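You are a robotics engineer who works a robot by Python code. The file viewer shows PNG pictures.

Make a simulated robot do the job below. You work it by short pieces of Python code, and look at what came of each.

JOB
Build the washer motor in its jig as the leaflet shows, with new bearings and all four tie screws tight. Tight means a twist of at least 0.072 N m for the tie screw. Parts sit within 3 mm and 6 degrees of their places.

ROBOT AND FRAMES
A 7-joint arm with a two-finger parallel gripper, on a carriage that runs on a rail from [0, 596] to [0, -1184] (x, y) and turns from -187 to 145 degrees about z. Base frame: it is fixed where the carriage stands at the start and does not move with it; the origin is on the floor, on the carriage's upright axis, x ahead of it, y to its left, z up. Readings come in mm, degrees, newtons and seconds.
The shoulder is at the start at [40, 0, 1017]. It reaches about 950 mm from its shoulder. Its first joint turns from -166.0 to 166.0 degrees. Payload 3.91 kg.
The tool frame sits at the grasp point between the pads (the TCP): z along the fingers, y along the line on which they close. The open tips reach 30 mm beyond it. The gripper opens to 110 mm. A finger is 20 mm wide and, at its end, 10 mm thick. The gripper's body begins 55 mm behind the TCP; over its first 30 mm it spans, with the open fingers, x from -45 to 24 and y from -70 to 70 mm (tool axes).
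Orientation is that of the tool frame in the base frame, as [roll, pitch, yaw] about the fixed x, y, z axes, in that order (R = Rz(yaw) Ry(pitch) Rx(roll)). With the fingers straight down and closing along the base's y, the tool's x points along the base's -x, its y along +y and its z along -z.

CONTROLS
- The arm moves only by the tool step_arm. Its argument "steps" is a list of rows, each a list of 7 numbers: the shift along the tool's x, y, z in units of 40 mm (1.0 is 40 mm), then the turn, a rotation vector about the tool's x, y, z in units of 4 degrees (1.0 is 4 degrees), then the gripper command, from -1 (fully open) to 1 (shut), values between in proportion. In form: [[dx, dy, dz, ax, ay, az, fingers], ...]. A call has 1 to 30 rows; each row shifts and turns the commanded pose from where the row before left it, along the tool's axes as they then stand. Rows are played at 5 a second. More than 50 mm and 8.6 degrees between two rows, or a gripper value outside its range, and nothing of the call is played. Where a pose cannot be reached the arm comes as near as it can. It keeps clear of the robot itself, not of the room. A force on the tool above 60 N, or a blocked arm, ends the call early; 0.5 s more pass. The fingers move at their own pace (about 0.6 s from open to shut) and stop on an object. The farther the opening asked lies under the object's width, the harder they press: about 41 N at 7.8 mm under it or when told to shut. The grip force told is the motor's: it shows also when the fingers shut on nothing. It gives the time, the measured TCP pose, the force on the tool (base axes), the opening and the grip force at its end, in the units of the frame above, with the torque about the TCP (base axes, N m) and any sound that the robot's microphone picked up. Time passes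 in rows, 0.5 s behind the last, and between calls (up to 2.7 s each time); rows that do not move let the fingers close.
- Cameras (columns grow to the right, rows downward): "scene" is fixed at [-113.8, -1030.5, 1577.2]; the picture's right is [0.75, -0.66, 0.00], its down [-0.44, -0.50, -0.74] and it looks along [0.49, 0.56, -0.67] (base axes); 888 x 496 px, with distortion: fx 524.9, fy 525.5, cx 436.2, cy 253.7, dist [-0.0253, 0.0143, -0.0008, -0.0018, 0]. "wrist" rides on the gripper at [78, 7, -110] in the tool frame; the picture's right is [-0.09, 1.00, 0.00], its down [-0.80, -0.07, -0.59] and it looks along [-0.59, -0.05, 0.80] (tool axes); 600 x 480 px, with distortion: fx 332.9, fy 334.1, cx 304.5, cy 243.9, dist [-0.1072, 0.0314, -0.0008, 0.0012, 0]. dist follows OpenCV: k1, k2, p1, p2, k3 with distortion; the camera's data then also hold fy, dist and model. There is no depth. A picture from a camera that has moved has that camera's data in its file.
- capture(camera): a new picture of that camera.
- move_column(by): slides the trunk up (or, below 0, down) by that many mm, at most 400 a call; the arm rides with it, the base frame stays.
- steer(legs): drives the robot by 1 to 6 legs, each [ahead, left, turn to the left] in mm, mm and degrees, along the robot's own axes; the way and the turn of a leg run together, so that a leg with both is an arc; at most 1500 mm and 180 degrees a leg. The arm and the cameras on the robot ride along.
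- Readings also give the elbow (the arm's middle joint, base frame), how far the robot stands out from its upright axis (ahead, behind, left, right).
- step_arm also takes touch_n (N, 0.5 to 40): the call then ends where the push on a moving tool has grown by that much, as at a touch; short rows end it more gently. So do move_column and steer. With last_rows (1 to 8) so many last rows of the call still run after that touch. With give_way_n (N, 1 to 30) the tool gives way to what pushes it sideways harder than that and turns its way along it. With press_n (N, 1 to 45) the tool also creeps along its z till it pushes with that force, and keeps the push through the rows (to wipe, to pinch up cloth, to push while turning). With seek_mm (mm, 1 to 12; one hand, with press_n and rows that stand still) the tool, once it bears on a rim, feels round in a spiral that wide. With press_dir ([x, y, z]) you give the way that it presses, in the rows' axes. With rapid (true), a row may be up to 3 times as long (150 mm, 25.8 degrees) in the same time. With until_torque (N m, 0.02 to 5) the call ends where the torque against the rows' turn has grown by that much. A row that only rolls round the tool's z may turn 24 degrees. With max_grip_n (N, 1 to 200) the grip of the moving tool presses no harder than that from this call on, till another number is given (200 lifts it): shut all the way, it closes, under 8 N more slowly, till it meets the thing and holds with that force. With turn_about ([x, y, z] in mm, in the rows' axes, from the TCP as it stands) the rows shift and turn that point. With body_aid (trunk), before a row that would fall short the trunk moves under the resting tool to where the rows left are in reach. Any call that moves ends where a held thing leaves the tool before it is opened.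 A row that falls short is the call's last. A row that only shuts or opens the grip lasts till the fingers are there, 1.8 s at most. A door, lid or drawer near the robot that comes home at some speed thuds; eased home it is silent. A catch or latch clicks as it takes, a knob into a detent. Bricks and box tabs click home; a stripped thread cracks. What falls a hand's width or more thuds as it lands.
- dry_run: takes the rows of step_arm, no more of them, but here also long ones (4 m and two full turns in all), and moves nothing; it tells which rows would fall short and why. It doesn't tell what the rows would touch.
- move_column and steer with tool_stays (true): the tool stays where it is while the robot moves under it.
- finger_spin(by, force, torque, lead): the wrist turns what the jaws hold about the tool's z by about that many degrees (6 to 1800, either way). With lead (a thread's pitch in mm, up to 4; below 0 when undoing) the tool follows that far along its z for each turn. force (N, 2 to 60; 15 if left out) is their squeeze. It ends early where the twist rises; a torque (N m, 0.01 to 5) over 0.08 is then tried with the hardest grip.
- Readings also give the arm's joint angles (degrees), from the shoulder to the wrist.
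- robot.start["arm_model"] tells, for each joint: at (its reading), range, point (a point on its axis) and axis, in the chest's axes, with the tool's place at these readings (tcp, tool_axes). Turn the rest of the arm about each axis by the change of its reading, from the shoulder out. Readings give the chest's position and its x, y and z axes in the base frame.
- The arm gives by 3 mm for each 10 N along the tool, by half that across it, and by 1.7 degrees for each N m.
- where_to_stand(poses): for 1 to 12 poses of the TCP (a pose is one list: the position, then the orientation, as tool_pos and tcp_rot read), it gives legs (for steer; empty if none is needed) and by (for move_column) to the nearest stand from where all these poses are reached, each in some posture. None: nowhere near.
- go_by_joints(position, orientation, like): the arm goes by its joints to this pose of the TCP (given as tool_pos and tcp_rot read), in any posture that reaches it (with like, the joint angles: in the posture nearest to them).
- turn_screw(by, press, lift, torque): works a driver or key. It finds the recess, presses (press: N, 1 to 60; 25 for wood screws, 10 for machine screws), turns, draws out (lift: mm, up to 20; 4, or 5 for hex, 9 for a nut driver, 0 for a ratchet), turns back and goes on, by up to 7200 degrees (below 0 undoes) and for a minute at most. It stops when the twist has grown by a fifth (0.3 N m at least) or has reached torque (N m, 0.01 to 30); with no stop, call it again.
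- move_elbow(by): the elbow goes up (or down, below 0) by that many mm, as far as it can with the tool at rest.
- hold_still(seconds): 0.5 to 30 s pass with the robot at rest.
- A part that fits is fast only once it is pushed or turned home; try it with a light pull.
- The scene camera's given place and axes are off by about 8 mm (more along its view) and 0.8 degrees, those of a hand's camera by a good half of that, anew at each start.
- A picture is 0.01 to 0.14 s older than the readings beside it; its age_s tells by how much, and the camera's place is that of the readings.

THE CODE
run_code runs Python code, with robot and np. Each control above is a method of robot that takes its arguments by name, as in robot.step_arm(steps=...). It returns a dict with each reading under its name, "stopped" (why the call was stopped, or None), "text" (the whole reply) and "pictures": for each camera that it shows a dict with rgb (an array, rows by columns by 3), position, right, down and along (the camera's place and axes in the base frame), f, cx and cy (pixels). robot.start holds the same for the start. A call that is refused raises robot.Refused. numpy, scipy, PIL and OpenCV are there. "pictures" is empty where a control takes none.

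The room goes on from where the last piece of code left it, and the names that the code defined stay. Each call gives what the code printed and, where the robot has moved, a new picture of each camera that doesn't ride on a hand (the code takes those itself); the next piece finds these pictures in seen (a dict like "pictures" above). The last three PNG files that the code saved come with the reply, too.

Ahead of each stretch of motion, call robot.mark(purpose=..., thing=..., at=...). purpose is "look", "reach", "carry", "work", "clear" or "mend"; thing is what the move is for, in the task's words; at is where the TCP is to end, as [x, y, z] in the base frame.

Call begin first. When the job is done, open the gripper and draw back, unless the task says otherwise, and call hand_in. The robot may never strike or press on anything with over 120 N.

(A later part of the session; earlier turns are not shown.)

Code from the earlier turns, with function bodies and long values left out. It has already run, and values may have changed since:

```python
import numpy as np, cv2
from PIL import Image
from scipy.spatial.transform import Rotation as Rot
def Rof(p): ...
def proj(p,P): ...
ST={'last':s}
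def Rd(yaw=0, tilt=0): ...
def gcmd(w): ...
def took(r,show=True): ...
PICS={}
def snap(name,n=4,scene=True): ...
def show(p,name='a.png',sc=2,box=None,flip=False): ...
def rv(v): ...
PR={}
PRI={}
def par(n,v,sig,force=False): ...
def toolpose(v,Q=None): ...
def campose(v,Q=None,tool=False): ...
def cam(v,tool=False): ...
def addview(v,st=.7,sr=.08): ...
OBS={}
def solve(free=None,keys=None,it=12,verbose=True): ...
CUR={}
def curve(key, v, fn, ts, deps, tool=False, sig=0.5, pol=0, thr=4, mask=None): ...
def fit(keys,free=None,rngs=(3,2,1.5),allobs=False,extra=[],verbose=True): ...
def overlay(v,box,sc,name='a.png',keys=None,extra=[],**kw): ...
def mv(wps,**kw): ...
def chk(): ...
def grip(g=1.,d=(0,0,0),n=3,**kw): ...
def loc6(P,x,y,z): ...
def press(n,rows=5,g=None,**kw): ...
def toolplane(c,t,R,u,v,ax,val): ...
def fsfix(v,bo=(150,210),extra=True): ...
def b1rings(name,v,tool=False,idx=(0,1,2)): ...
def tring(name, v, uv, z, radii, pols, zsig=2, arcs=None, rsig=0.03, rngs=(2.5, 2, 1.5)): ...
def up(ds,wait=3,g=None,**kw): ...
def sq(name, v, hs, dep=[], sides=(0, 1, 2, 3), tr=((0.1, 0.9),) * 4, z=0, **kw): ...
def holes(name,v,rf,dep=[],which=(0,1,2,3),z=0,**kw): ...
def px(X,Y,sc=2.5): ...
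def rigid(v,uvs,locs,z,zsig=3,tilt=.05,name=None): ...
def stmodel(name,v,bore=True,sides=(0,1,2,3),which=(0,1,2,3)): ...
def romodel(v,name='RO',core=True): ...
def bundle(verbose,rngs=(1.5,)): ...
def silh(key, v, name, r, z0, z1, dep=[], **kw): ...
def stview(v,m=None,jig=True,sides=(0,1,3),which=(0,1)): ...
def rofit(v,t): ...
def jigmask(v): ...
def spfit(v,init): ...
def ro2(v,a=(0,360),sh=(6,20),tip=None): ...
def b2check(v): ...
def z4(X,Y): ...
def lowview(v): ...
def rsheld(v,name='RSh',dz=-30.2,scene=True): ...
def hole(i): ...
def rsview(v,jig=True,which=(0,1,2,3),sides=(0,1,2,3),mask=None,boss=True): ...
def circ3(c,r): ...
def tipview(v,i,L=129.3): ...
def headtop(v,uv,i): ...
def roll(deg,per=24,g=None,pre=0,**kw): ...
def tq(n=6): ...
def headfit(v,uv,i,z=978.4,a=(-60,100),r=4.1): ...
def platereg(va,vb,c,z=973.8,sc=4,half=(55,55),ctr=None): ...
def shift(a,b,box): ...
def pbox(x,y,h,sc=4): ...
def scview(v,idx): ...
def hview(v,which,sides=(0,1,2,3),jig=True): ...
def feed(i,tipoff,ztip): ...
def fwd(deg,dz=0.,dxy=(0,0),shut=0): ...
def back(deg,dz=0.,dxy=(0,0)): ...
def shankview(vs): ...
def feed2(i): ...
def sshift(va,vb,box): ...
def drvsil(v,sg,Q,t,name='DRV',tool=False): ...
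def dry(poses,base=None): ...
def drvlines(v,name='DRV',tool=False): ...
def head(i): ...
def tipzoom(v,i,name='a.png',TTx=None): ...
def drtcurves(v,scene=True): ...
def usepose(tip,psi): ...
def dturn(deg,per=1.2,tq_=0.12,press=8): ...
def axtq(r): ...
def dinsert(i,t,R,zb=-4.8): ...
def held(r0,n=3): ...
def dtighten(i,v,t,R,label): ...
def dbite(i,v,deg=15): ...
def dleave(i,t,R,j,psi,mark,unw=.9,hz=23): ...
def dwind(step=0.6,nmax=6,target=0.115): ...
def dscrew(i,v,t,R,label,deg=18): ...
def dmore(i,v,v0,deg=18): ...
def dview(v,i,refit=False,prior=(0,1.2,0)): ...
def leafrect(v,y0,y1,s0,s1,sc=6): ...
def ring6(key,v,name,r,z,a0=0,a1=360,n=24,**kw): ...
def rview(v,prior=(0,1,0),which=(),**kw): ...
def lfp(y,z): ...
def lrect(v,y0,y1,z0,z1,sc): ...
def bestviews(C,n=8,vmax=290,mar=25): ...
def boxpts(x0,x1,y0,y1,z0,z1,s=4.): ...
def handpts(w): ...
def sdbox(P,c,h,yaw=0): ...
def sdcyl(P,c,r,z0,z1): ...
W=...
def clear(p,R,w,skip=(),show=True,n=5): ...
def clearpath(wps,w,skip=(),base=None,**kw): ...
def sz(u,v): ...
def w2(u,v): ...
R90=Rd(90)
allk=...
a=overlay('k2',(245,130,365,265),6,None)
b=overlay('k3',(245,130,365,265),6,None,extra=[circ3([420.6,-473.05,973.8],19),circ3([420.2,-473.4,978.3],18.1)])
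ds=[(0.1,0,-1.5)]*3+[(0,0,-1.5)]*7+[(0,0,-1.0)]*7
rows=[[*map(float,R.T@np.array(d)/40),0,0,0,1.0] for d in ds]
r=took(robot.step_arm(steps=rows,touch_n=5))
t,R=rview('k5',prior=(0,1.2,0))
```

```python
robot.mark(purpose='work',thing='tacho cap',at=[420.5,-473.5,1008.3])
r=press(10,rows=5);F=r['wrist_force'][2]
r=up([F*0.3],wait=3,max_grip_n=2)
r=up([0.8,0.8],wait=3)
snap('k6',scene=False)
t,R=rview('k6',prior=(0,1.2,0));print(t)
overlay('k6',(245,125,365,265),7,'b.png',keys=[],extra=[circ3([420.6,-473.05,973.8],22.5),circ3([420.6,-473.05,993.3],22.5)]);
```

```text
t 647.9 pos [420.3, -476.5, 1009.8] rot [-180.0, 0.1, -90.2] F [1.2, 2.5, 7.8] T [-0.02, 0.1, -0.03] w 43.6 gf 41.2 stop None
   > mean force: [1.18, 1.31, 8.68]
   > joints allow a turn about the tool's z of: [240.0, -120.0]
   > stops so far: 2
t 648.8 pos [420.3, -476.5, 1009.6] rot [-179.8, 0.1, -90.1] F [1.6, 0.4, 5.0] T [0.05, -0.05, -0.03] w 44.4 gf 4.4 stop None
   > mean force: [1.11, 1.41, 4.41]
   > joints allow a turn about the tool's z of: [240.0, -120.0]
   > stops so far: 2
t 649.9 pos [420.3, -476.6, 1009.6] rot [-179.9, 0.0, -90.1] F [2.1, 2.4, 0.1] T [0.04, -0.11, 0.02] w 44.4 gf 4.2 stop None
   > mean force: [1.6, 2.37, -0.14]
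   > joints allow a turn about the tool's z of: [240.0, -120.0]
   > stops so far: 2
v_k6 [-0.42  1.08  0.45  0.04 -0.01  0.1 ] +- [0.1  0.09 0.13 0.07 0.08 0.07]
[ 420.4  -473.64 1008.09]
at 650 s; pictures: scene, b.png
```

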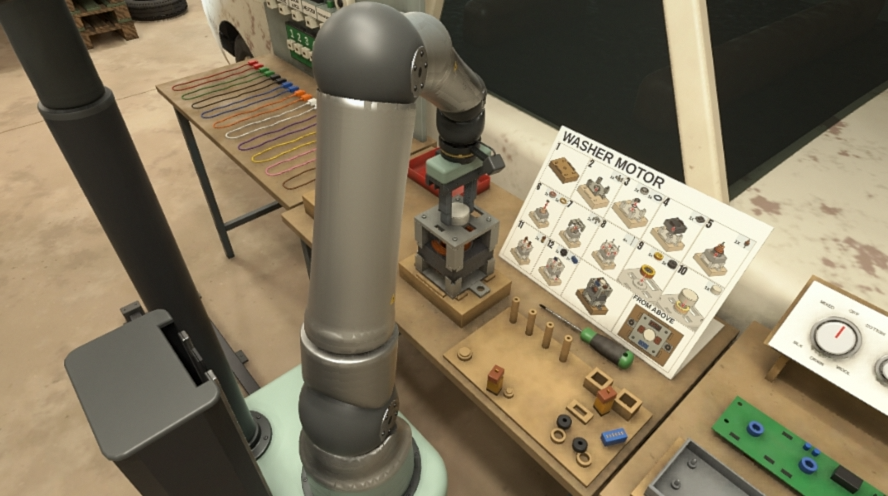

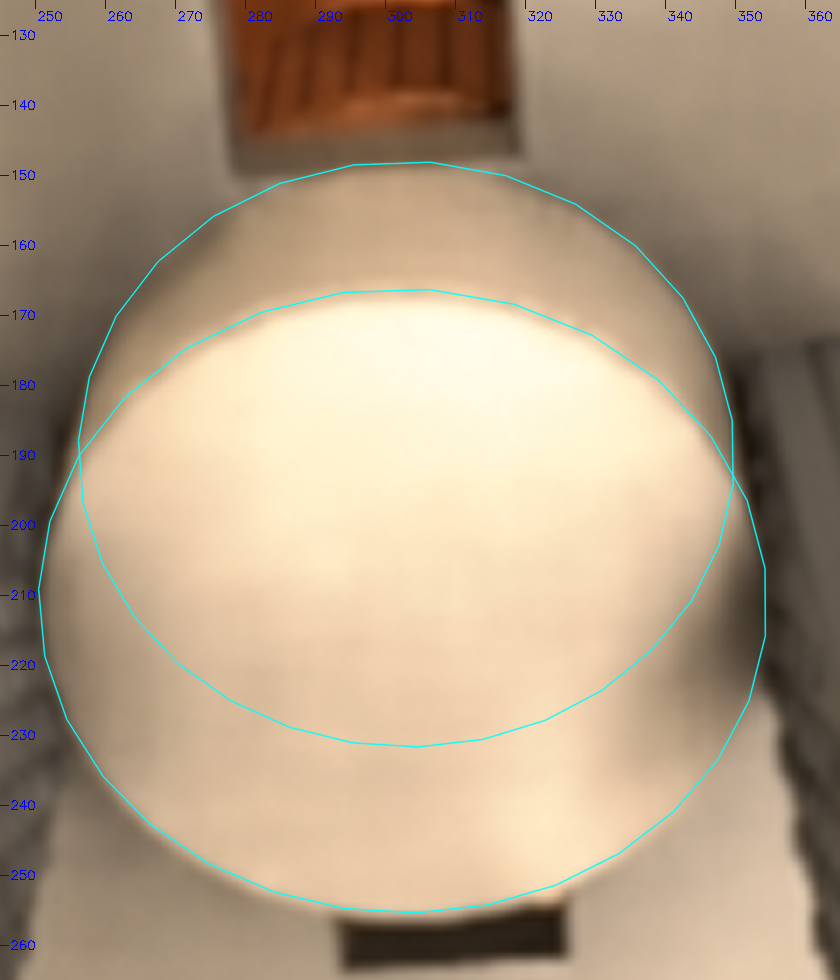

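```python
r=up([0.9],wait=3)
snap('k7',scene=False)
t,R=rview('k7',prior=(0,1.2,0));print(t)
```

```text
t 650.8 pos [420.3, -476.6, 1009.6] rot [180.0, -0.1, -90.0] F [2.3, 2.0, -1.3] T [0.09, -0.07, 0.04] w 44.4 gf 4.1 stop None
   > mean force: [2.56, 2.0, -2.01]
   > joints allow a turn about the tool's z of: [240.0, -120.0]
   > stops so far: 2
v_k7 [-0.4   1.07  0.44  0.04 -0.01  0.1 ] +- [0.1  0.09 0.13 0.07 0.08 0.07]
[ 420.39 -473.67 1008.13]
at 651 s; pictures: scene
```

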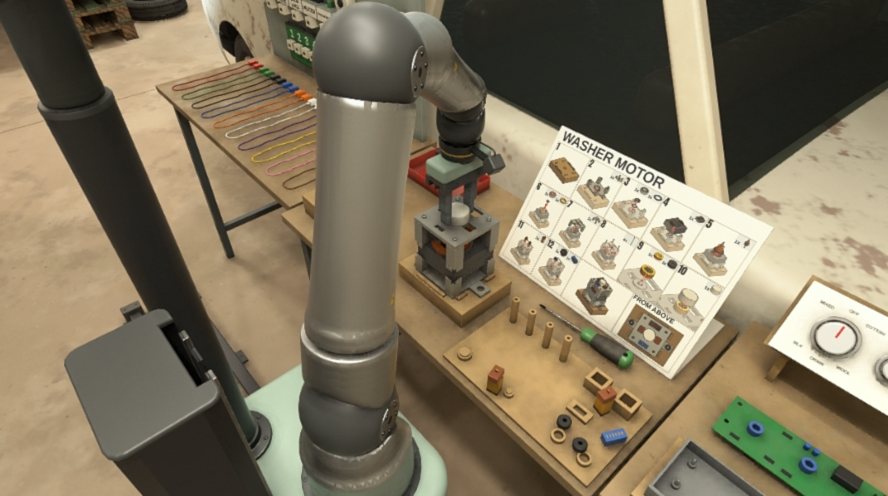

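```python
PR['v_k2'][:3]=PR['v_k1'][:3];PR['v_k2a'][:3]=PR['v_k1'][:3]
par('BD',[13.3,9.3,12,8.6,10.4,49.5],[1,1,2,1,1,1.5],force=True)  # head hx,hy,hh ; body hx,hy ; total height
par('BR1',[297.5,-706.2,857.5,0,0,16],np.array([3,3,2,.05,.05,5]),force=True)
par('BR2',[400.8,-849,857.5,0,0,-17],np.array([3,3,2,.05,.05,5]),force=True)
def boxedges(hx,hy,z0,z1):
    cs=[(-1,-1),(-1,1),(1,1),(1,-1)];E=[]
    for i in range(4):
        a,b=cs[i],cs[(i+1)%4]
        E.append(((a[0]*hx,a[1]*hy,z1),(b[0]*hx,b[1]*hy,z1)));E.append(((a[0]*hx,a[1]*hy,z0),(b[0]*hx,b[1]*hy,z0)));E.append(((a[0]*hx,a[1]*hy,z0),(a[0]*hx,a[1]*hy,z1)))
    return E
def bwire(P,D=None):
    D=PR['BD'] if D is None else D
    return [np.array([loc6(P,*a),loc6(P,*b)]) for a,b in boxedges(D[0],D[1],-D[2],0)+boxedges(D[3],D[4],-D[5],-D[2])]
def tile(v,C,half,size=600,**kw):
    c=cam(v);uv=proj(c,C)[0];d=((np.array(C)-c['position'])@Rof(c))[2];s=half*PICS[v]['f']/d
    return cv2.putText(cv2.resize(overlay(v,(uv[0]-s,uv[1]-s,uv[0]+s,uv[1]+s),size/2/s,None,**kw),(size,size)),v,(5,size-10),0,.8,(255,0,0),2)
def mosaic(ims,name,nc=3):
    while len(ims)%nc: ims=ims+[np.zeros_like(ims[0])]
    Image.fromarray(np.vstack([np.hstack(ims[i:i+nc]) for i in range(0,len(ims),nc)])).save(name)
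mosaic([tile(v,PR['BR1'][:3]-[0,0,22],40,keys=[],extra=bwire(PR['BR1'])) for v in('k1','k2','b2','d1','S_c3','s1i')],'a.png')
mosaic([tile(v,PR['BR2'][:3]-[0,0,22],44,keys=[],extra=bwire(PR['BR2'])) for v in('k1','k2','s4','s3','S_c3','d1')],'b.png')
```

```text
at 651 s; pictures: a.png, b.png
```

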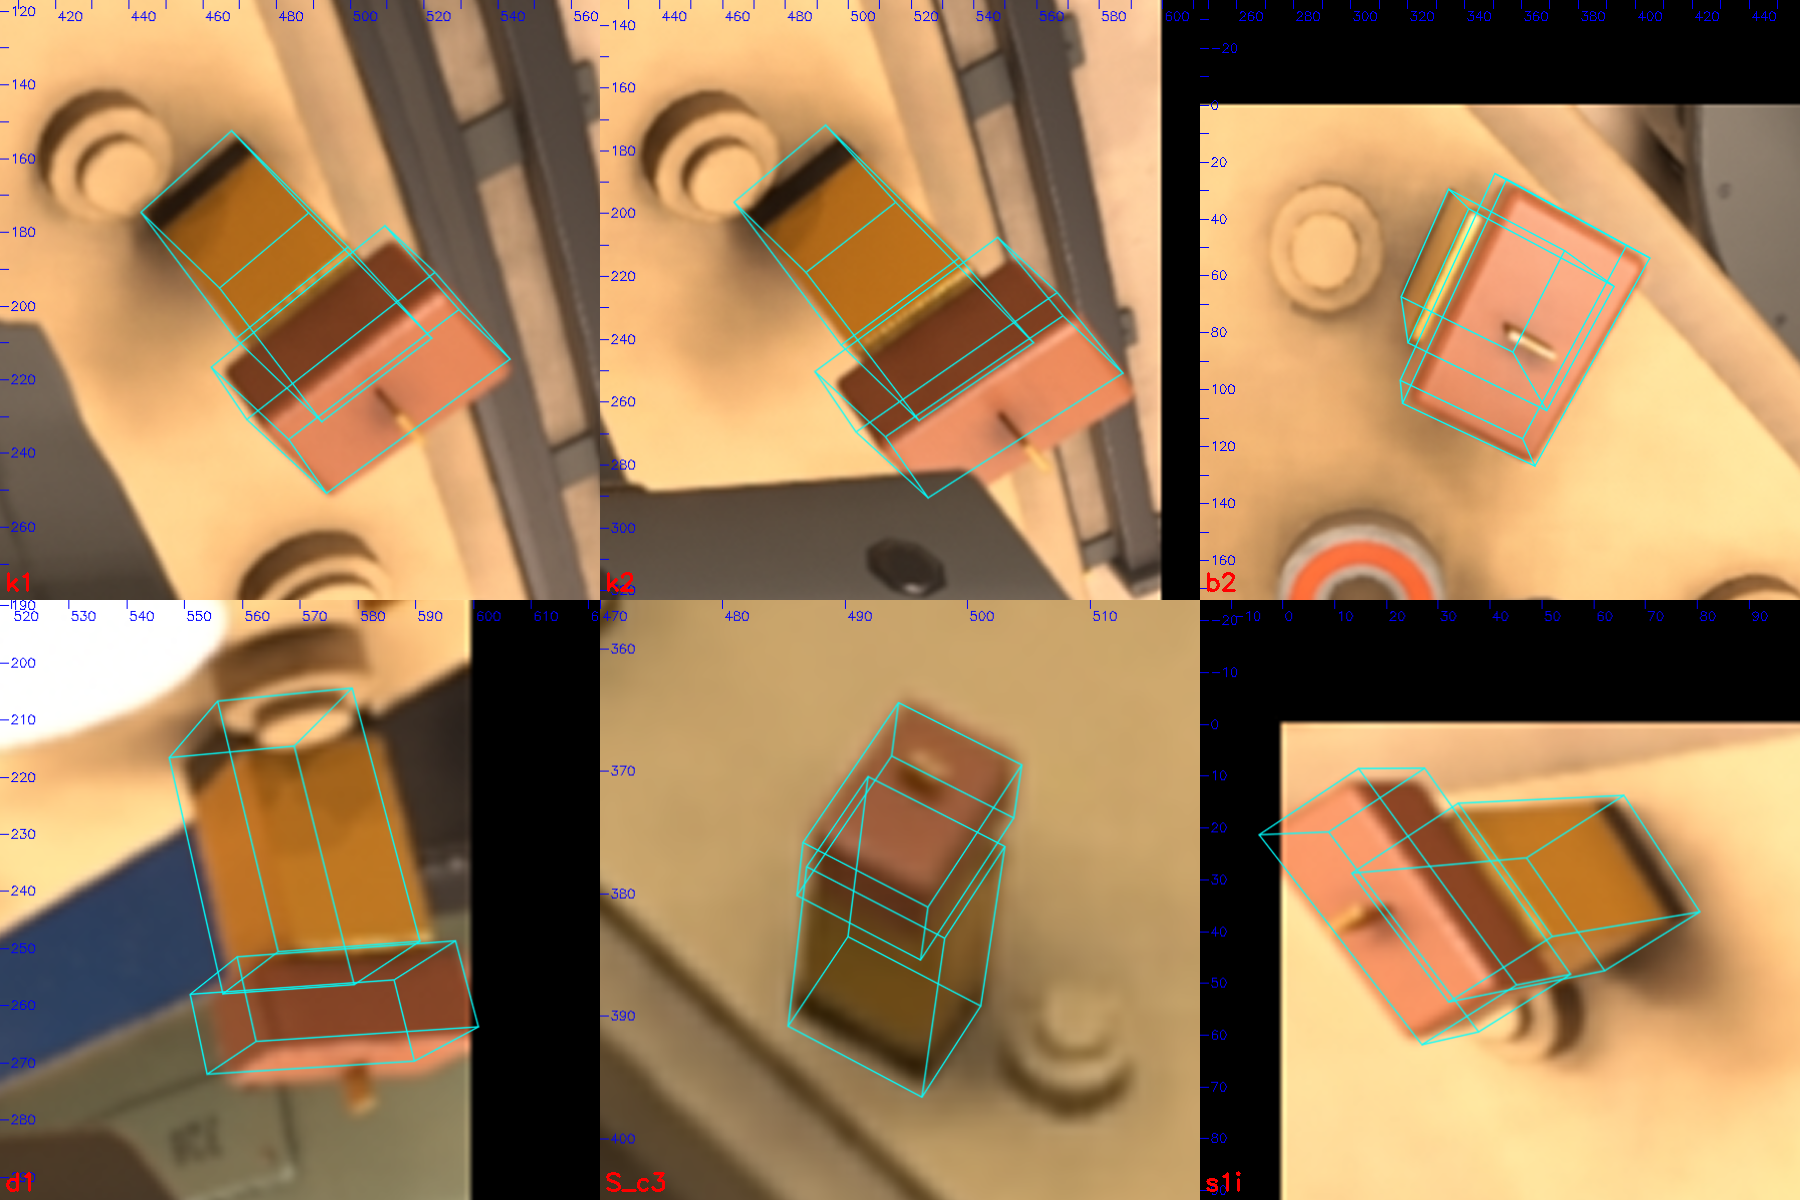

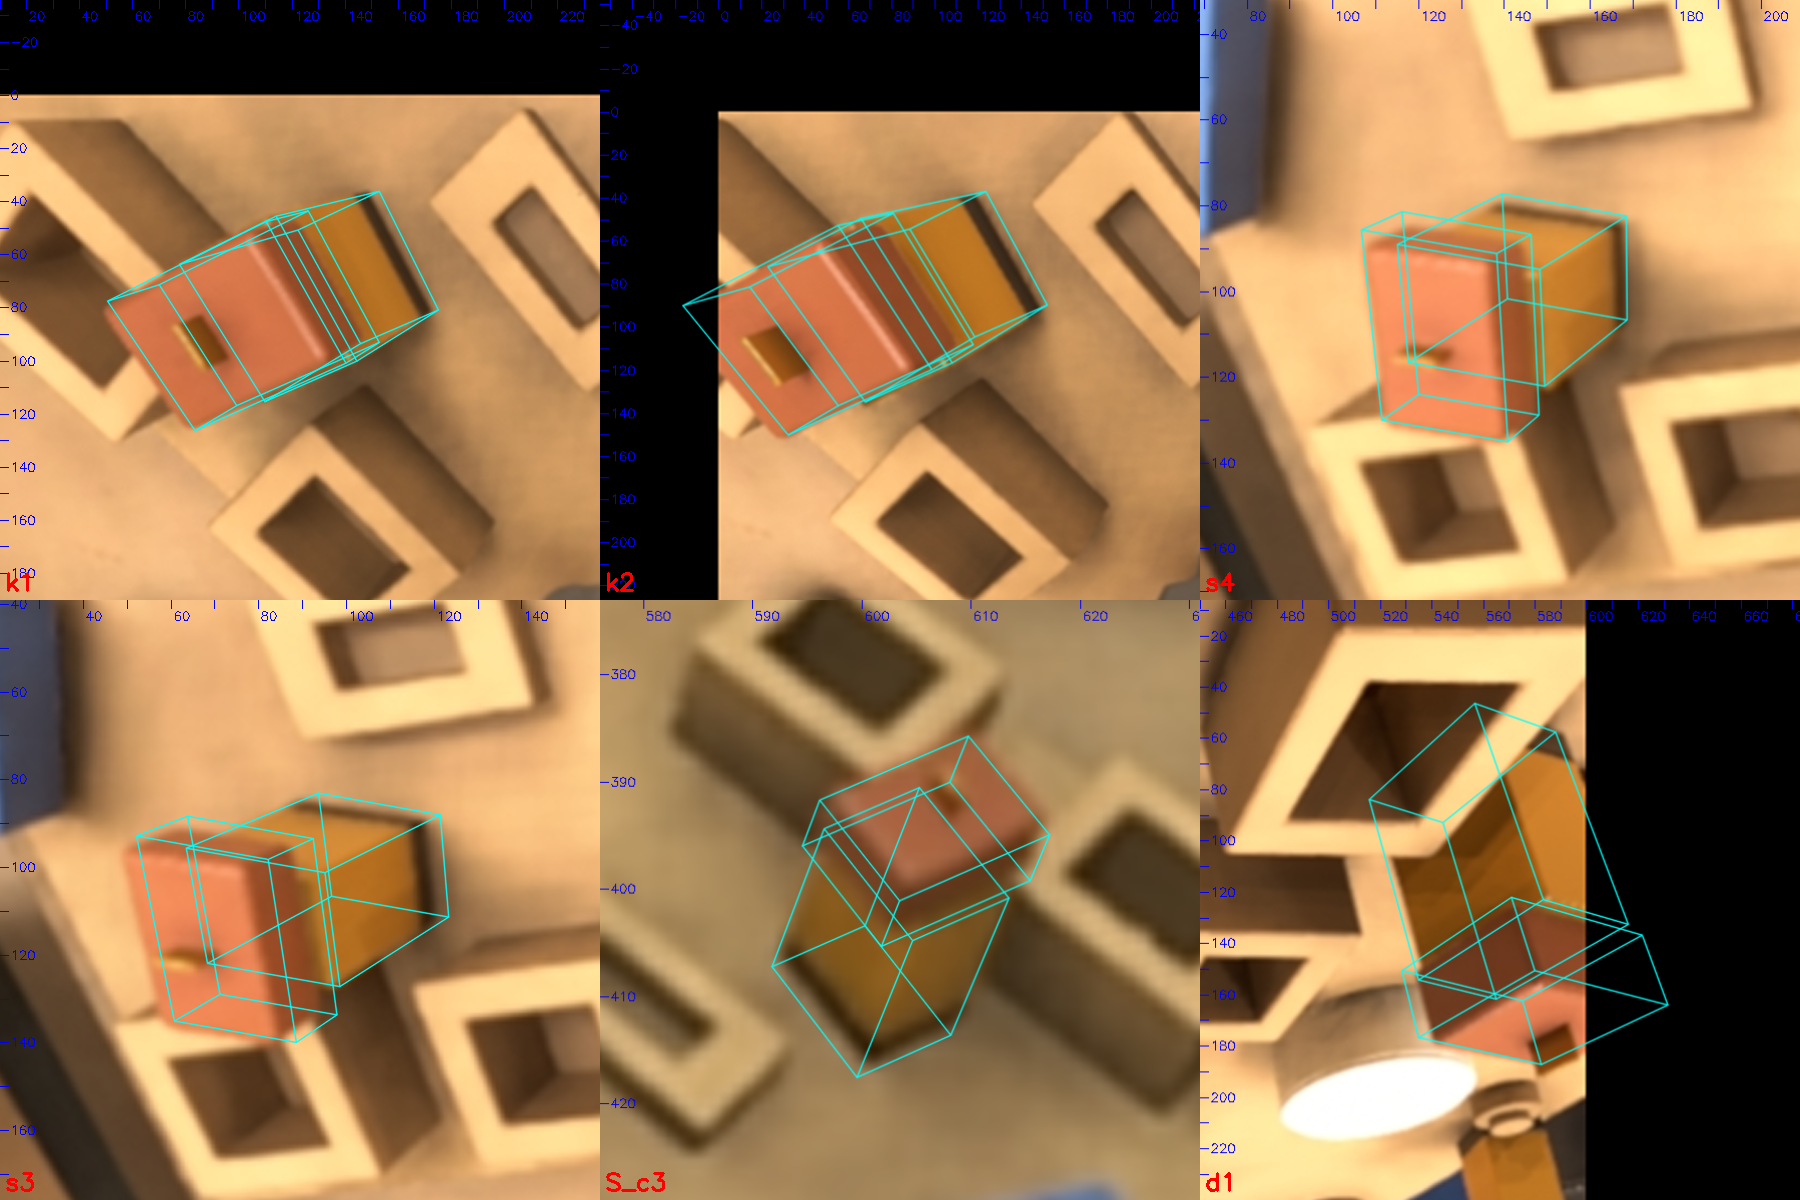

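```python
def rayhit(o,P,b,eps=.15):
    hx,hy,z0,z1=b;lo=np.array([-hx,-hy,min(z0,z1)])+eps;hi=np.array([hx,hy,max(z0,z1)])-eps
    d=P-o;d=np.where(np.abs(d)<1e-9,1e-9,d);t0=(lo-o)/d;t1=(hi-o)/d
    tn=np.minimum(t0,t1).max(1);tf=np.maximum(t0,t1).min(1);return (tn<tf)&(tn<1)&(tf>0)
def boxkeys(name,v,boxes,dep,tool=False,bev=None,only=None,occ=None,sil=False,**kw):
    # boxes: list of Q->(hx,hy,z0,z1); bev: bevel per box
    P=PR[name];Rb=rv(P[3:6]);o=Rb.T@(campose(v,None,tool)[0]-P[:3]);ks=[]
    for k in [k for k in CUR if k[1]==v and k[0].startswith(name+'_e')]: CUR.pop(k);OBS.pop(k,None)
    for bi,bf in enumerate(boxes):
        E=boxedges(*bf(PR))
        for ei,(a,b) in enumerate(E):
            if only is not None and (bi,ei) not in only: continue
            a=np.array(a);b=np.array(b);L=np.linalg.norm(b-a);ts=np.linspace(1.8/L,1-1.8/L,max(5,int(L/1.2)))
            X=a+(b-a)*ts[:,None];vis=np.ones(len(ts),bool)
            for b2 in boxes: vis&=~rayhit(o,X,b2(PR))
            if occ is not None: vis&=~occ(v,(Rb@X.T).T+P[:3])
            if vis.sum()<3: continue
            bb=bf(PR);cen=np.array([0,0,(bb[2]+bb[3])/2]);m=(a+b)/2-cen;ax=np.abs(b-a)<1e-6
            nr=[np.eye(3)[j]*np.sign(m[j]) for j in range(3) if ax[j]];fc=[n@(o-(a+b)/2)>0 for n in nr]
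            if sil and all(fc): continue
            if not any(fc): continue
            # inside another box's face (body's top edge under head) is fine
            off=np.zeros(3)
            if bev is not None and bev[bi]:
                r=bev[bi];n1,n2=nr
                if all(fc): off=-(n1+n2)*r*(1-.7071)
                else:
                    w=np.cross((b-a)/L,(a+b)/2-o);w/=np.linalg.norm(w);w*=np.sign(w@(n1+n2));off=-(n1+n2)*r+w*r
            def fn(Q,t,bf=bf,ei=ei,off=off):
                a,b=boxedges(*bf(Q))[ei];a=np.array(a)+off;b=np.array(b)+off;P=Q[name]
                return P[:3]+(rv(P[3:6])@(a[None]+(b-a)[None]*t[:,None]).T).T
            key=name+'_e%d_%d'%(bi,ei);curve(key,v,fn,ts[vis],[name]+dep,tool=tool,**kw);ks.append((key,v))
    return ks
BB=[lambda Q:(Q['BD'][0],Q['BD'][1],-Q['BD'][2],0),lambda Q:(Q['BD'][3],Q['BD'][4],-Q['BD'][5],-Q['BD'][2])]
PR['BD'][:]=[13,9,12,8.5,10.5,51.5];PR['BR1'][2]=859.5;PR['BR2'][2]=859.5
PRI['BD']=(PR['BD'].copy(),np.array([1,1,2,1,1,1.5]))
V1=['k1','k2','b2','S_c3'];V2=['k1','k2','s4','S_c3']
def zb(): pass
for it,rg in enumerate([(5,3),(2.5,2),(2,1.5)]):
    ks=[]
    for v in V1: ks+=boxkeys('BR1',v,BB,['BD'],bev=[1,0])
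    for v in V2: ks+=boxkeys('BR2',v,BB,['BD'],bev=[1,0])
    fit(ks,free=['BR1','BR2','BD','v_k2'],rngs=rg,verbose=it==2)
mosaic([tile(v,PR['BR1'][:3]-[0,0,22],36,keys=[k for k in ks if k[0][:3]=='BR1']) for v in V1],'a.png',2)
mosaic([tile(v,PR['BR2'][:3]-[0,0,22],44,keys=[k for k in ks if k[0][:3]=='BR2']) for v in V2],'b.png',2)
```

```text
BR1 [ 297.44 -706.37  860.18   -0.01   -0.03   14.79] +- [0.03 0.05 0.09 0.05 0.04 0.18]
BR2 [ 401.62 -849.18  859.32    0.03    0.03  -15.4 ] +- [0.05 0.04 0.09 0.04 0.04 0.14]
BD [12.89  8.91 13.28  8.47 10.52 50.06] +- [0.02 0.02 0.06 0.03 0.02 0.11]
v_k2 [ 0.54  0.21 -0.35 -0.07  0.    0.02] +- [0.04 0.04 0.07 0.06 0.06 0.03]
at 651 s; pictures: a.png, b.png
```

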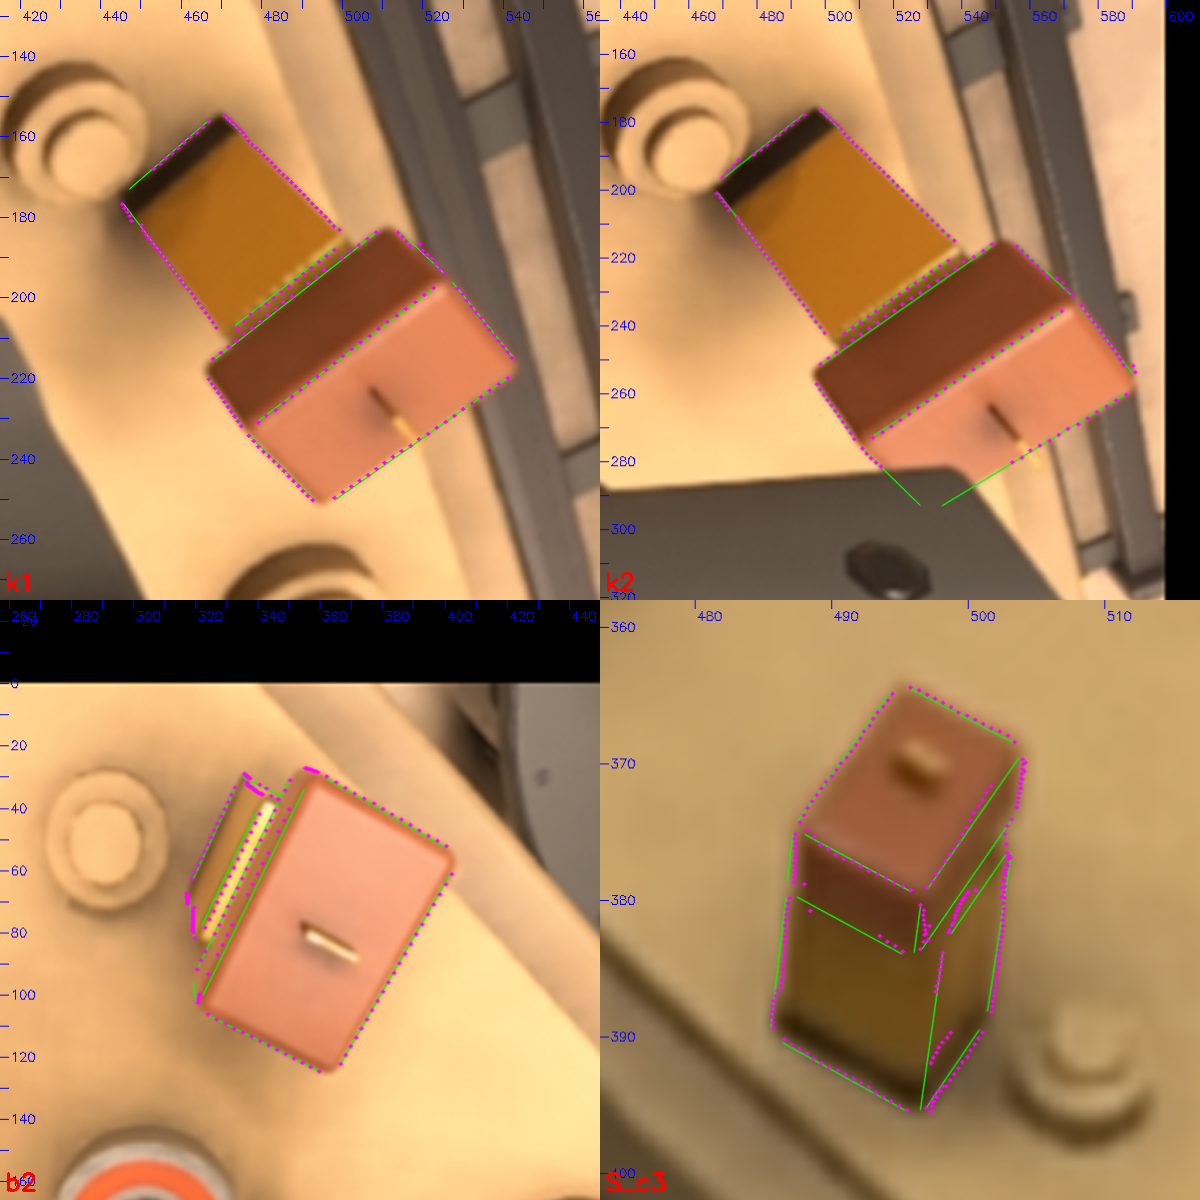

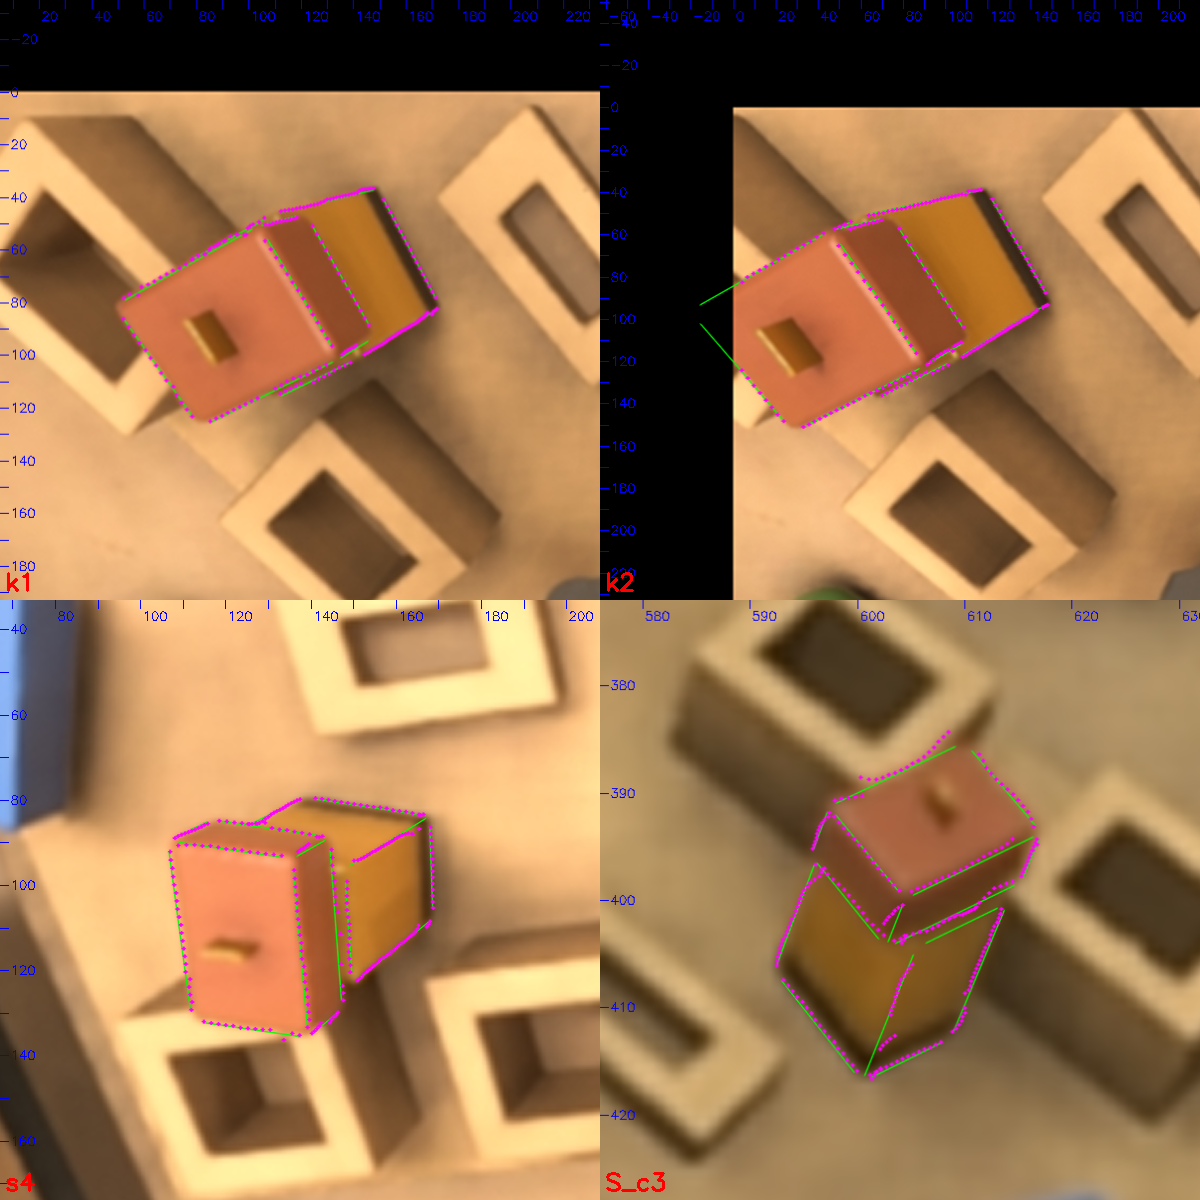

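```python
def lortho(v,P,hx,hy,z,sc,tool=False):
    p=cam(v,tool);H=int(2*hx*sc);Wd=int(2*hy*sc)
    xs=hx-(np.arange(H)+.5)/sc;ys=hy-(np.arange(Wd)+.5)/sc;X,Y=np.meshgrid(xs,ys,indexing='ij')
    Q=np.stack([X,Y,np.full_like(X,z)],-1).reshape(-1,3)@rv(P[3:6]).T+P[:3]
    uv=proj(p,Q).astype(np.float32);o=cv2.remap(p['rgb'],uv[:,0].reshape(H,Wd),uv[:,1].reshape(H,Wd),cv2.INTER_CUBIC)
    o=o.copy();cv2.line(o,(Wd//2,0),(Wd//2,H),(0,255,255),1);cv2.line(o,(0,H//2),(Wd,H//2),(0,255,255),1);return o
mosaic([lortho(v,PR['BR1'],18,14,0,14) for v in('k1','b2','s1i')]+[lortho(v,PR['BR2'],18,14,0,14) for v in('k1','s4','s3')],'a.png')
im=lrect('d1',-895,-790,803,880,12);Image.fromarray(im).save('b.png')
```

```text
at 651 s; pictures: a.png, b.png
```

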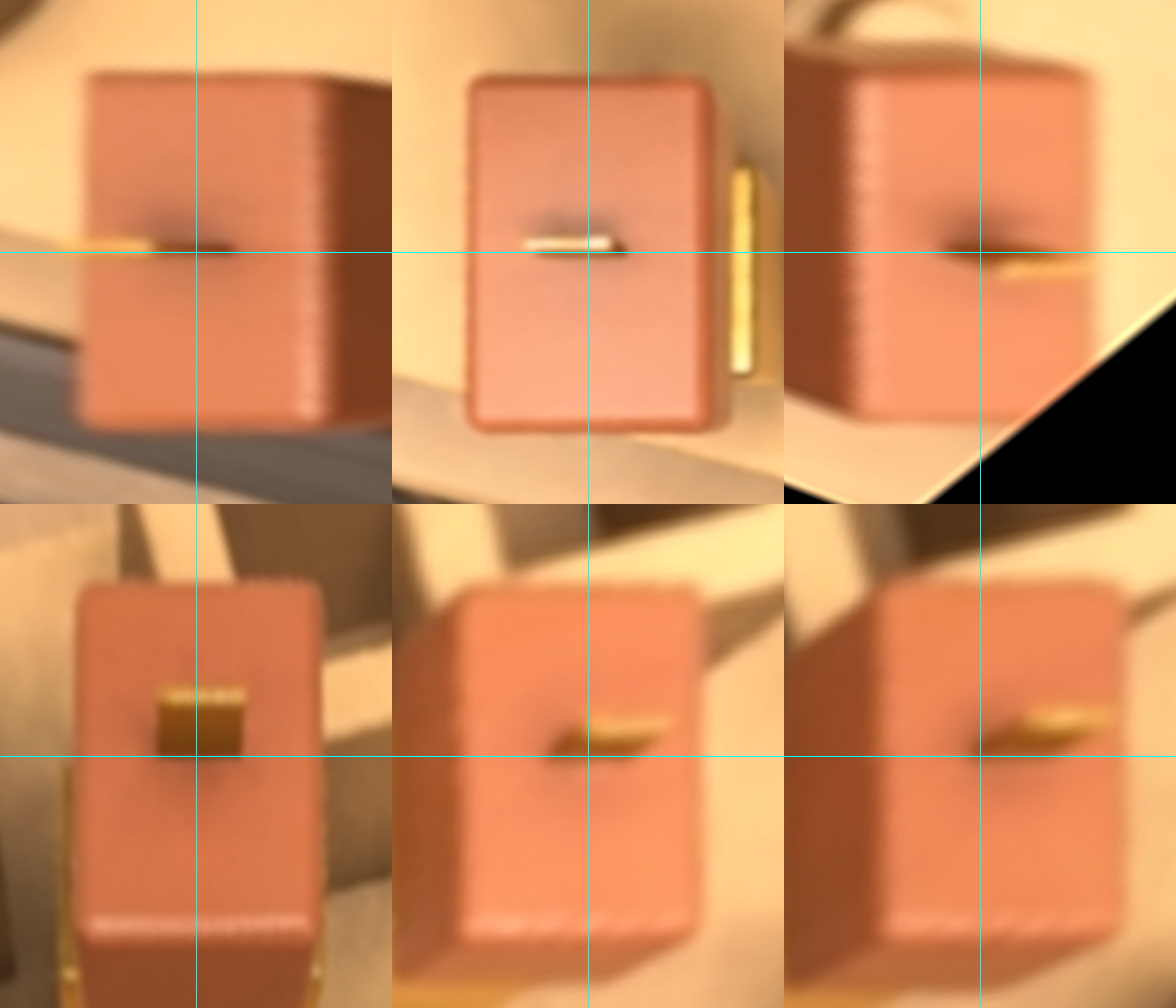

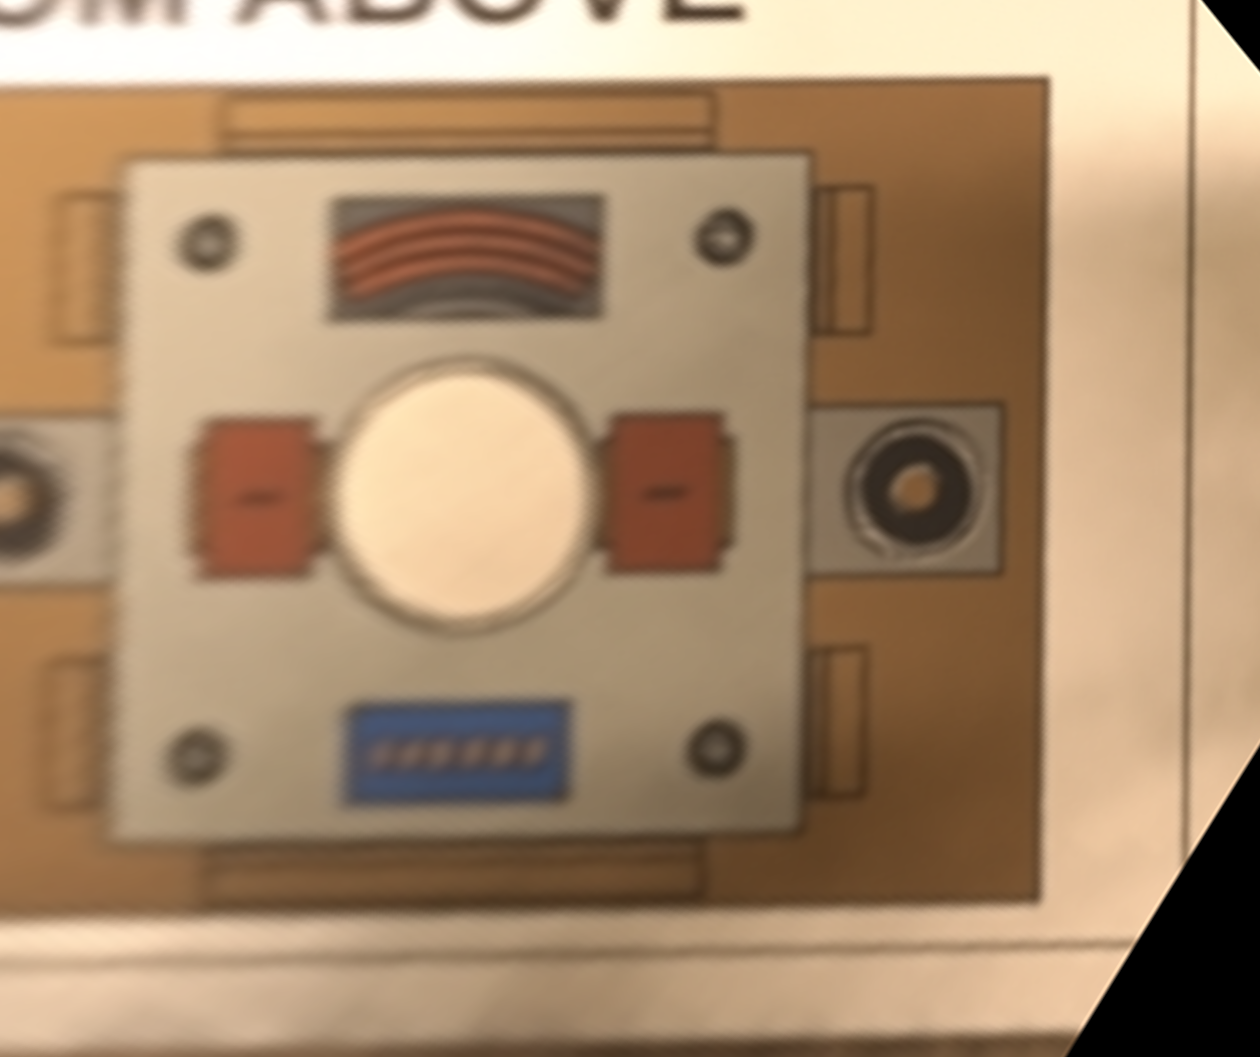

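```python
t,R=toolpose('k7');ST['cmd']=(t,R90)
W.pop('cap');W.pop('coil');W['top']=lambda P:sdcyl(P,(420.5,-472.9),22.6,973,994.2)
W['br1']=lambda P:np.minimum(sdbox(P,(297.44,-706.37,834),(13,10.5,26),14.8),sdbox(P,(297.44,-706.37,860),(1,3,8),14.8))
W['br2']=lambda P:np.minimum(sdbox(P,(401.62,-849.18,834),(13,10.5,26),-15.4),sdbox(P,(401.62,-849.18,860),(1,3,8),-15.4))
A=np.array
for nm,p,R in [('br1',(297.4,-706.4,878),Rd(104.8)),('br2',(401.6,-849.2,878),Rd(74.6)),('g1',(335,-835,845),Rd(90,25)),('g2',(312,-865,845),Rd(0,25)),('g2b',(322,-875,845),Rd(90,25)),('plug',(367.6,-893.6,848),Rd(60))]:
    print(nm,end=': ');dry([(A([400,-600,1040.]),R90),(A(p)+[0,0,80],R),(A(p,float),R)])
clear((401.6,-849.2,878),Rd(74.6),42);clear((297.4,-706.4,878),Rd(104.8),42);clear((420.6,-440,1005.5),R90,40);
```

```text
br1: would fall short: row 3 (row 3: joint 4 at its end (1 is at the shoulder); short by 59.0 mm and 0.0 degrees; the last pose is in reach with the trunk moved by -100.0 mm; with body_aid the robot looks for a place from which the rows are in reach)
br2: every row is in reach
g1: every row is in reach
g2: would fall short: row 2, 3 (row 2: joint 4 at its end (1 is at the shoulder); short by 73.0 mm and 23.0 degrees; the last pose is in reach with the trunk moved by -150.0 mm; with body_aid the robot looks for a place from which the rows are in reach)
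g2b: every row is in reach
plug: every row is in reach
[(8.0, 'tip', 'br2'), (16.8, 'tip', 'boxes'), (17.0, 'fing', 'br2'), (32.8, 'tip', 'frame'), (34.5, 'tip', 'plug')]
[(8.0, 'tip', 'br1'), (17.0, 'fing', 'br1'), (30.7, 'tip', 'peg'), (40.0, 'tip', 'board'), (48.4, 'tip', 'table')]
[(1.5, 'tip', 'motor'), (7.3, 'tip', 'heads'), (7.7, 'tip', 'top'), (11.3, 'fing', 'top'), (24.2, 'fing', 'heads')]
at 651 s; pictures: scene
```

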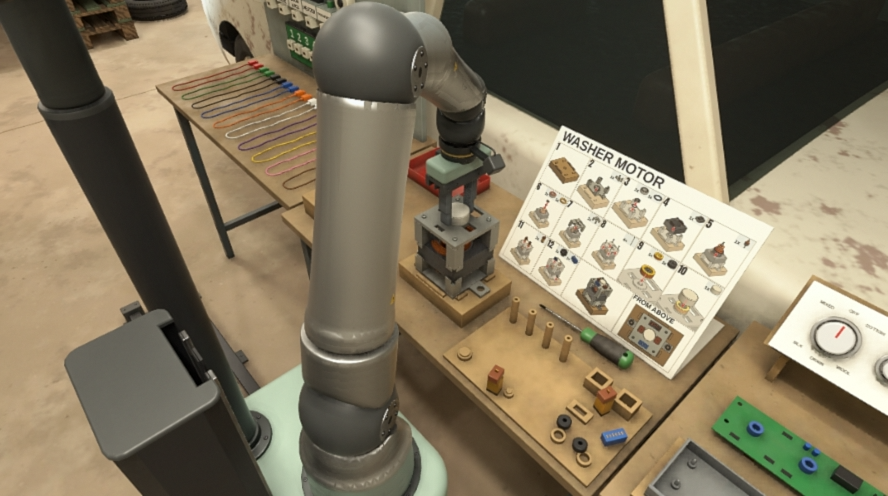

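```python
RB2=Rd(74.6)
wp=[(A([420.4,-473.7,1042.]),R90),(A([412,-620,1042.]),Rd(85)),(A([401.6,-849.2,950.]),RB2),(A([401.6,-849.2,898.]),RB2)]
clearpath(wp,56,rad=[15,70,40])
robot.mark(purpose='clear',thing='tacho cap',at=[420.4,-473.7,1042])
r=grip(gcmd(56),d=(0,0,-0.5),n=2,max_grip_n=200)
snap('k8',scene=False);t,R=rview('k8',prior=(0,1.2,0));print(t);ST['cmd']=(t,R90)
robot.mark(purpose='reach',thing='carbon brush',at=[401.6,-849.2,878.8])
r=mv(wp,rad=[15,70,40],v=42,w_open=42,gat=1.6)
snap('e1');chk()
show(PICS['e1'],'a.png',2)
```

```text
top (5.3, 'tip', [420.0, -474.0, 1018.0])
   motor (14.5, 'tip', [420.0, -474.0, 1018.0])
   br2 (17.0, 'tip', [402.0, -849.0, 898.0])
   heads (28.8, 'tip', [420.0, -474.0, 1018.0])
   boxes (36.8, 'tip', [402.0, -849.0, 898.0])
   plug (47.6, 'tip', [402.0, -849.0, 898.0])
t 651.6 pos [421.0, -477.1, 1008.2] rot [-180.0, 0.0, -90.2] F [-0.5, -0.1, 0.0] T [0.01, -0.01, 0.03] w 56.2 gf 0.0 stop None
   > joints allow a turn about the tool's z of: [240.0, -120.0]
   > stops so far: 2
v_k8 [ 0.05  2.64  0.57  0.04 -0.01  0.06] +- [0.1  0.08 0.13 0.07 0.08 0.07]
[ 419.72 -474.55 1008.16]
t 654.9 pos [400.4, -852.5, 897.9] rot [-180.0, 0.1, -105.7] F [-0.4, 0.3, 0.6] T [0.0, -0.01, 0.01] w 42.2 gf 0.1 stop None
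   > joints allow a turn about the tool's z of: [330.0, -130.0]
   > stops so far: 2
  cmd [ 401.6 -849.2  898. ] pic-cmd [-1.46 -1.74 -0.43] rot [ 0.08  0.06 -0.26] read-cmd [-1.2 -3.3 -0.1]
at 655 s; pictures: scene, a.png
```

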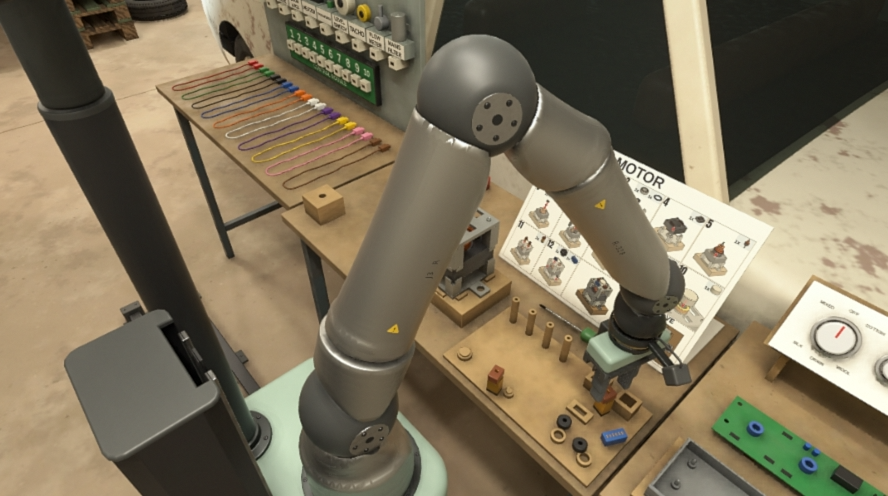

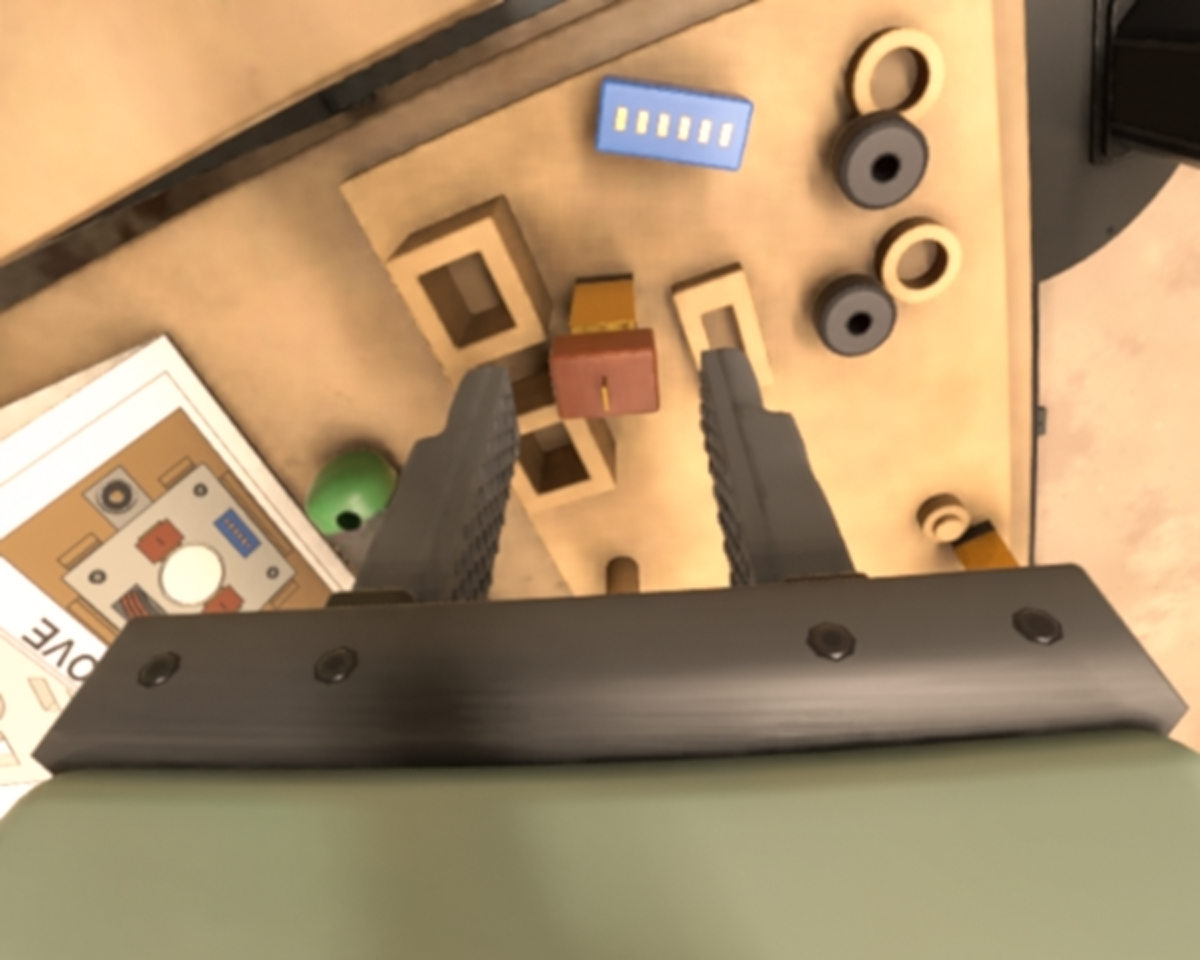

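```python
addview('e1');PR['v_e1'][:3]=(.3,.5,0)
for rg in[(5,3),(2,1.5)]:
    ks=boxkeys('BR2','e1',BB,['BD'],bev=[1,0]);fit(ks,free=['v_e1'],rngs=rg)
t,R=toolpose('e1');print(t,np.degrees(Rot.from_matrix(R@RB2.T).as_rotvec()))
allk=[k for k in OBS if k[0][:4] in('BR1_','BR2_')]
solve(['BR2','BR1','BD','v_e1','v_k2'],allk)
t,R=toolpose('e1');print(t,PR['BR2'][:3]-t)
mosaic([tile('e1',PR['BR2'][:3]-[0,0,15],30,900,keys=ks)],'a.png',1)
```

```text
v_e1 [ 0.31 -0.01 -0.97 -0.   -0.01 -0.  ] +- [0.1  0.17 0.34 0.07 0.07 0.08]
v_e1 [ 0.31  0.   -0.99 -0.   -0.01 -0.  ] +- [0.1  0.17 0.34 0.07 0.07 0.08]
[ 400.45 -850.94  896.58] [ 0.07  0.05 -0.26]
BR2 [ 401.62 -849.18  859.34    0.04    0.03  -15.41] +- [0.05 0.04 0.09 0.04 0.04 0.13]
BR1 [ 297.44 -706.37  860.17   -0.01   -0.03   14.79] +- [0.03 0.05 0.09 0.05 0.04 0.18]
BD [12.91  8.92 13.27  8.46 10.51 50.07] +- [0.02 0.02 0.06 0.03 0.02 0.1 ]
v_e1 [ 0.3  -0.01 -0.94 -0.   -0.01 -0.  ] +- [0.11 0.18 0.35 0.07 0.07 0.08]
v_k2 [ 0.54  0.22 -0.34 -0.08 -0.    0.01] +- [0.04 0.04 0.07 0.06 0.06 0.03]
[ 400.44 -850.95  896.63] [  1.18   1.77 -37.29]
at 655 s; pictures: a.png
```

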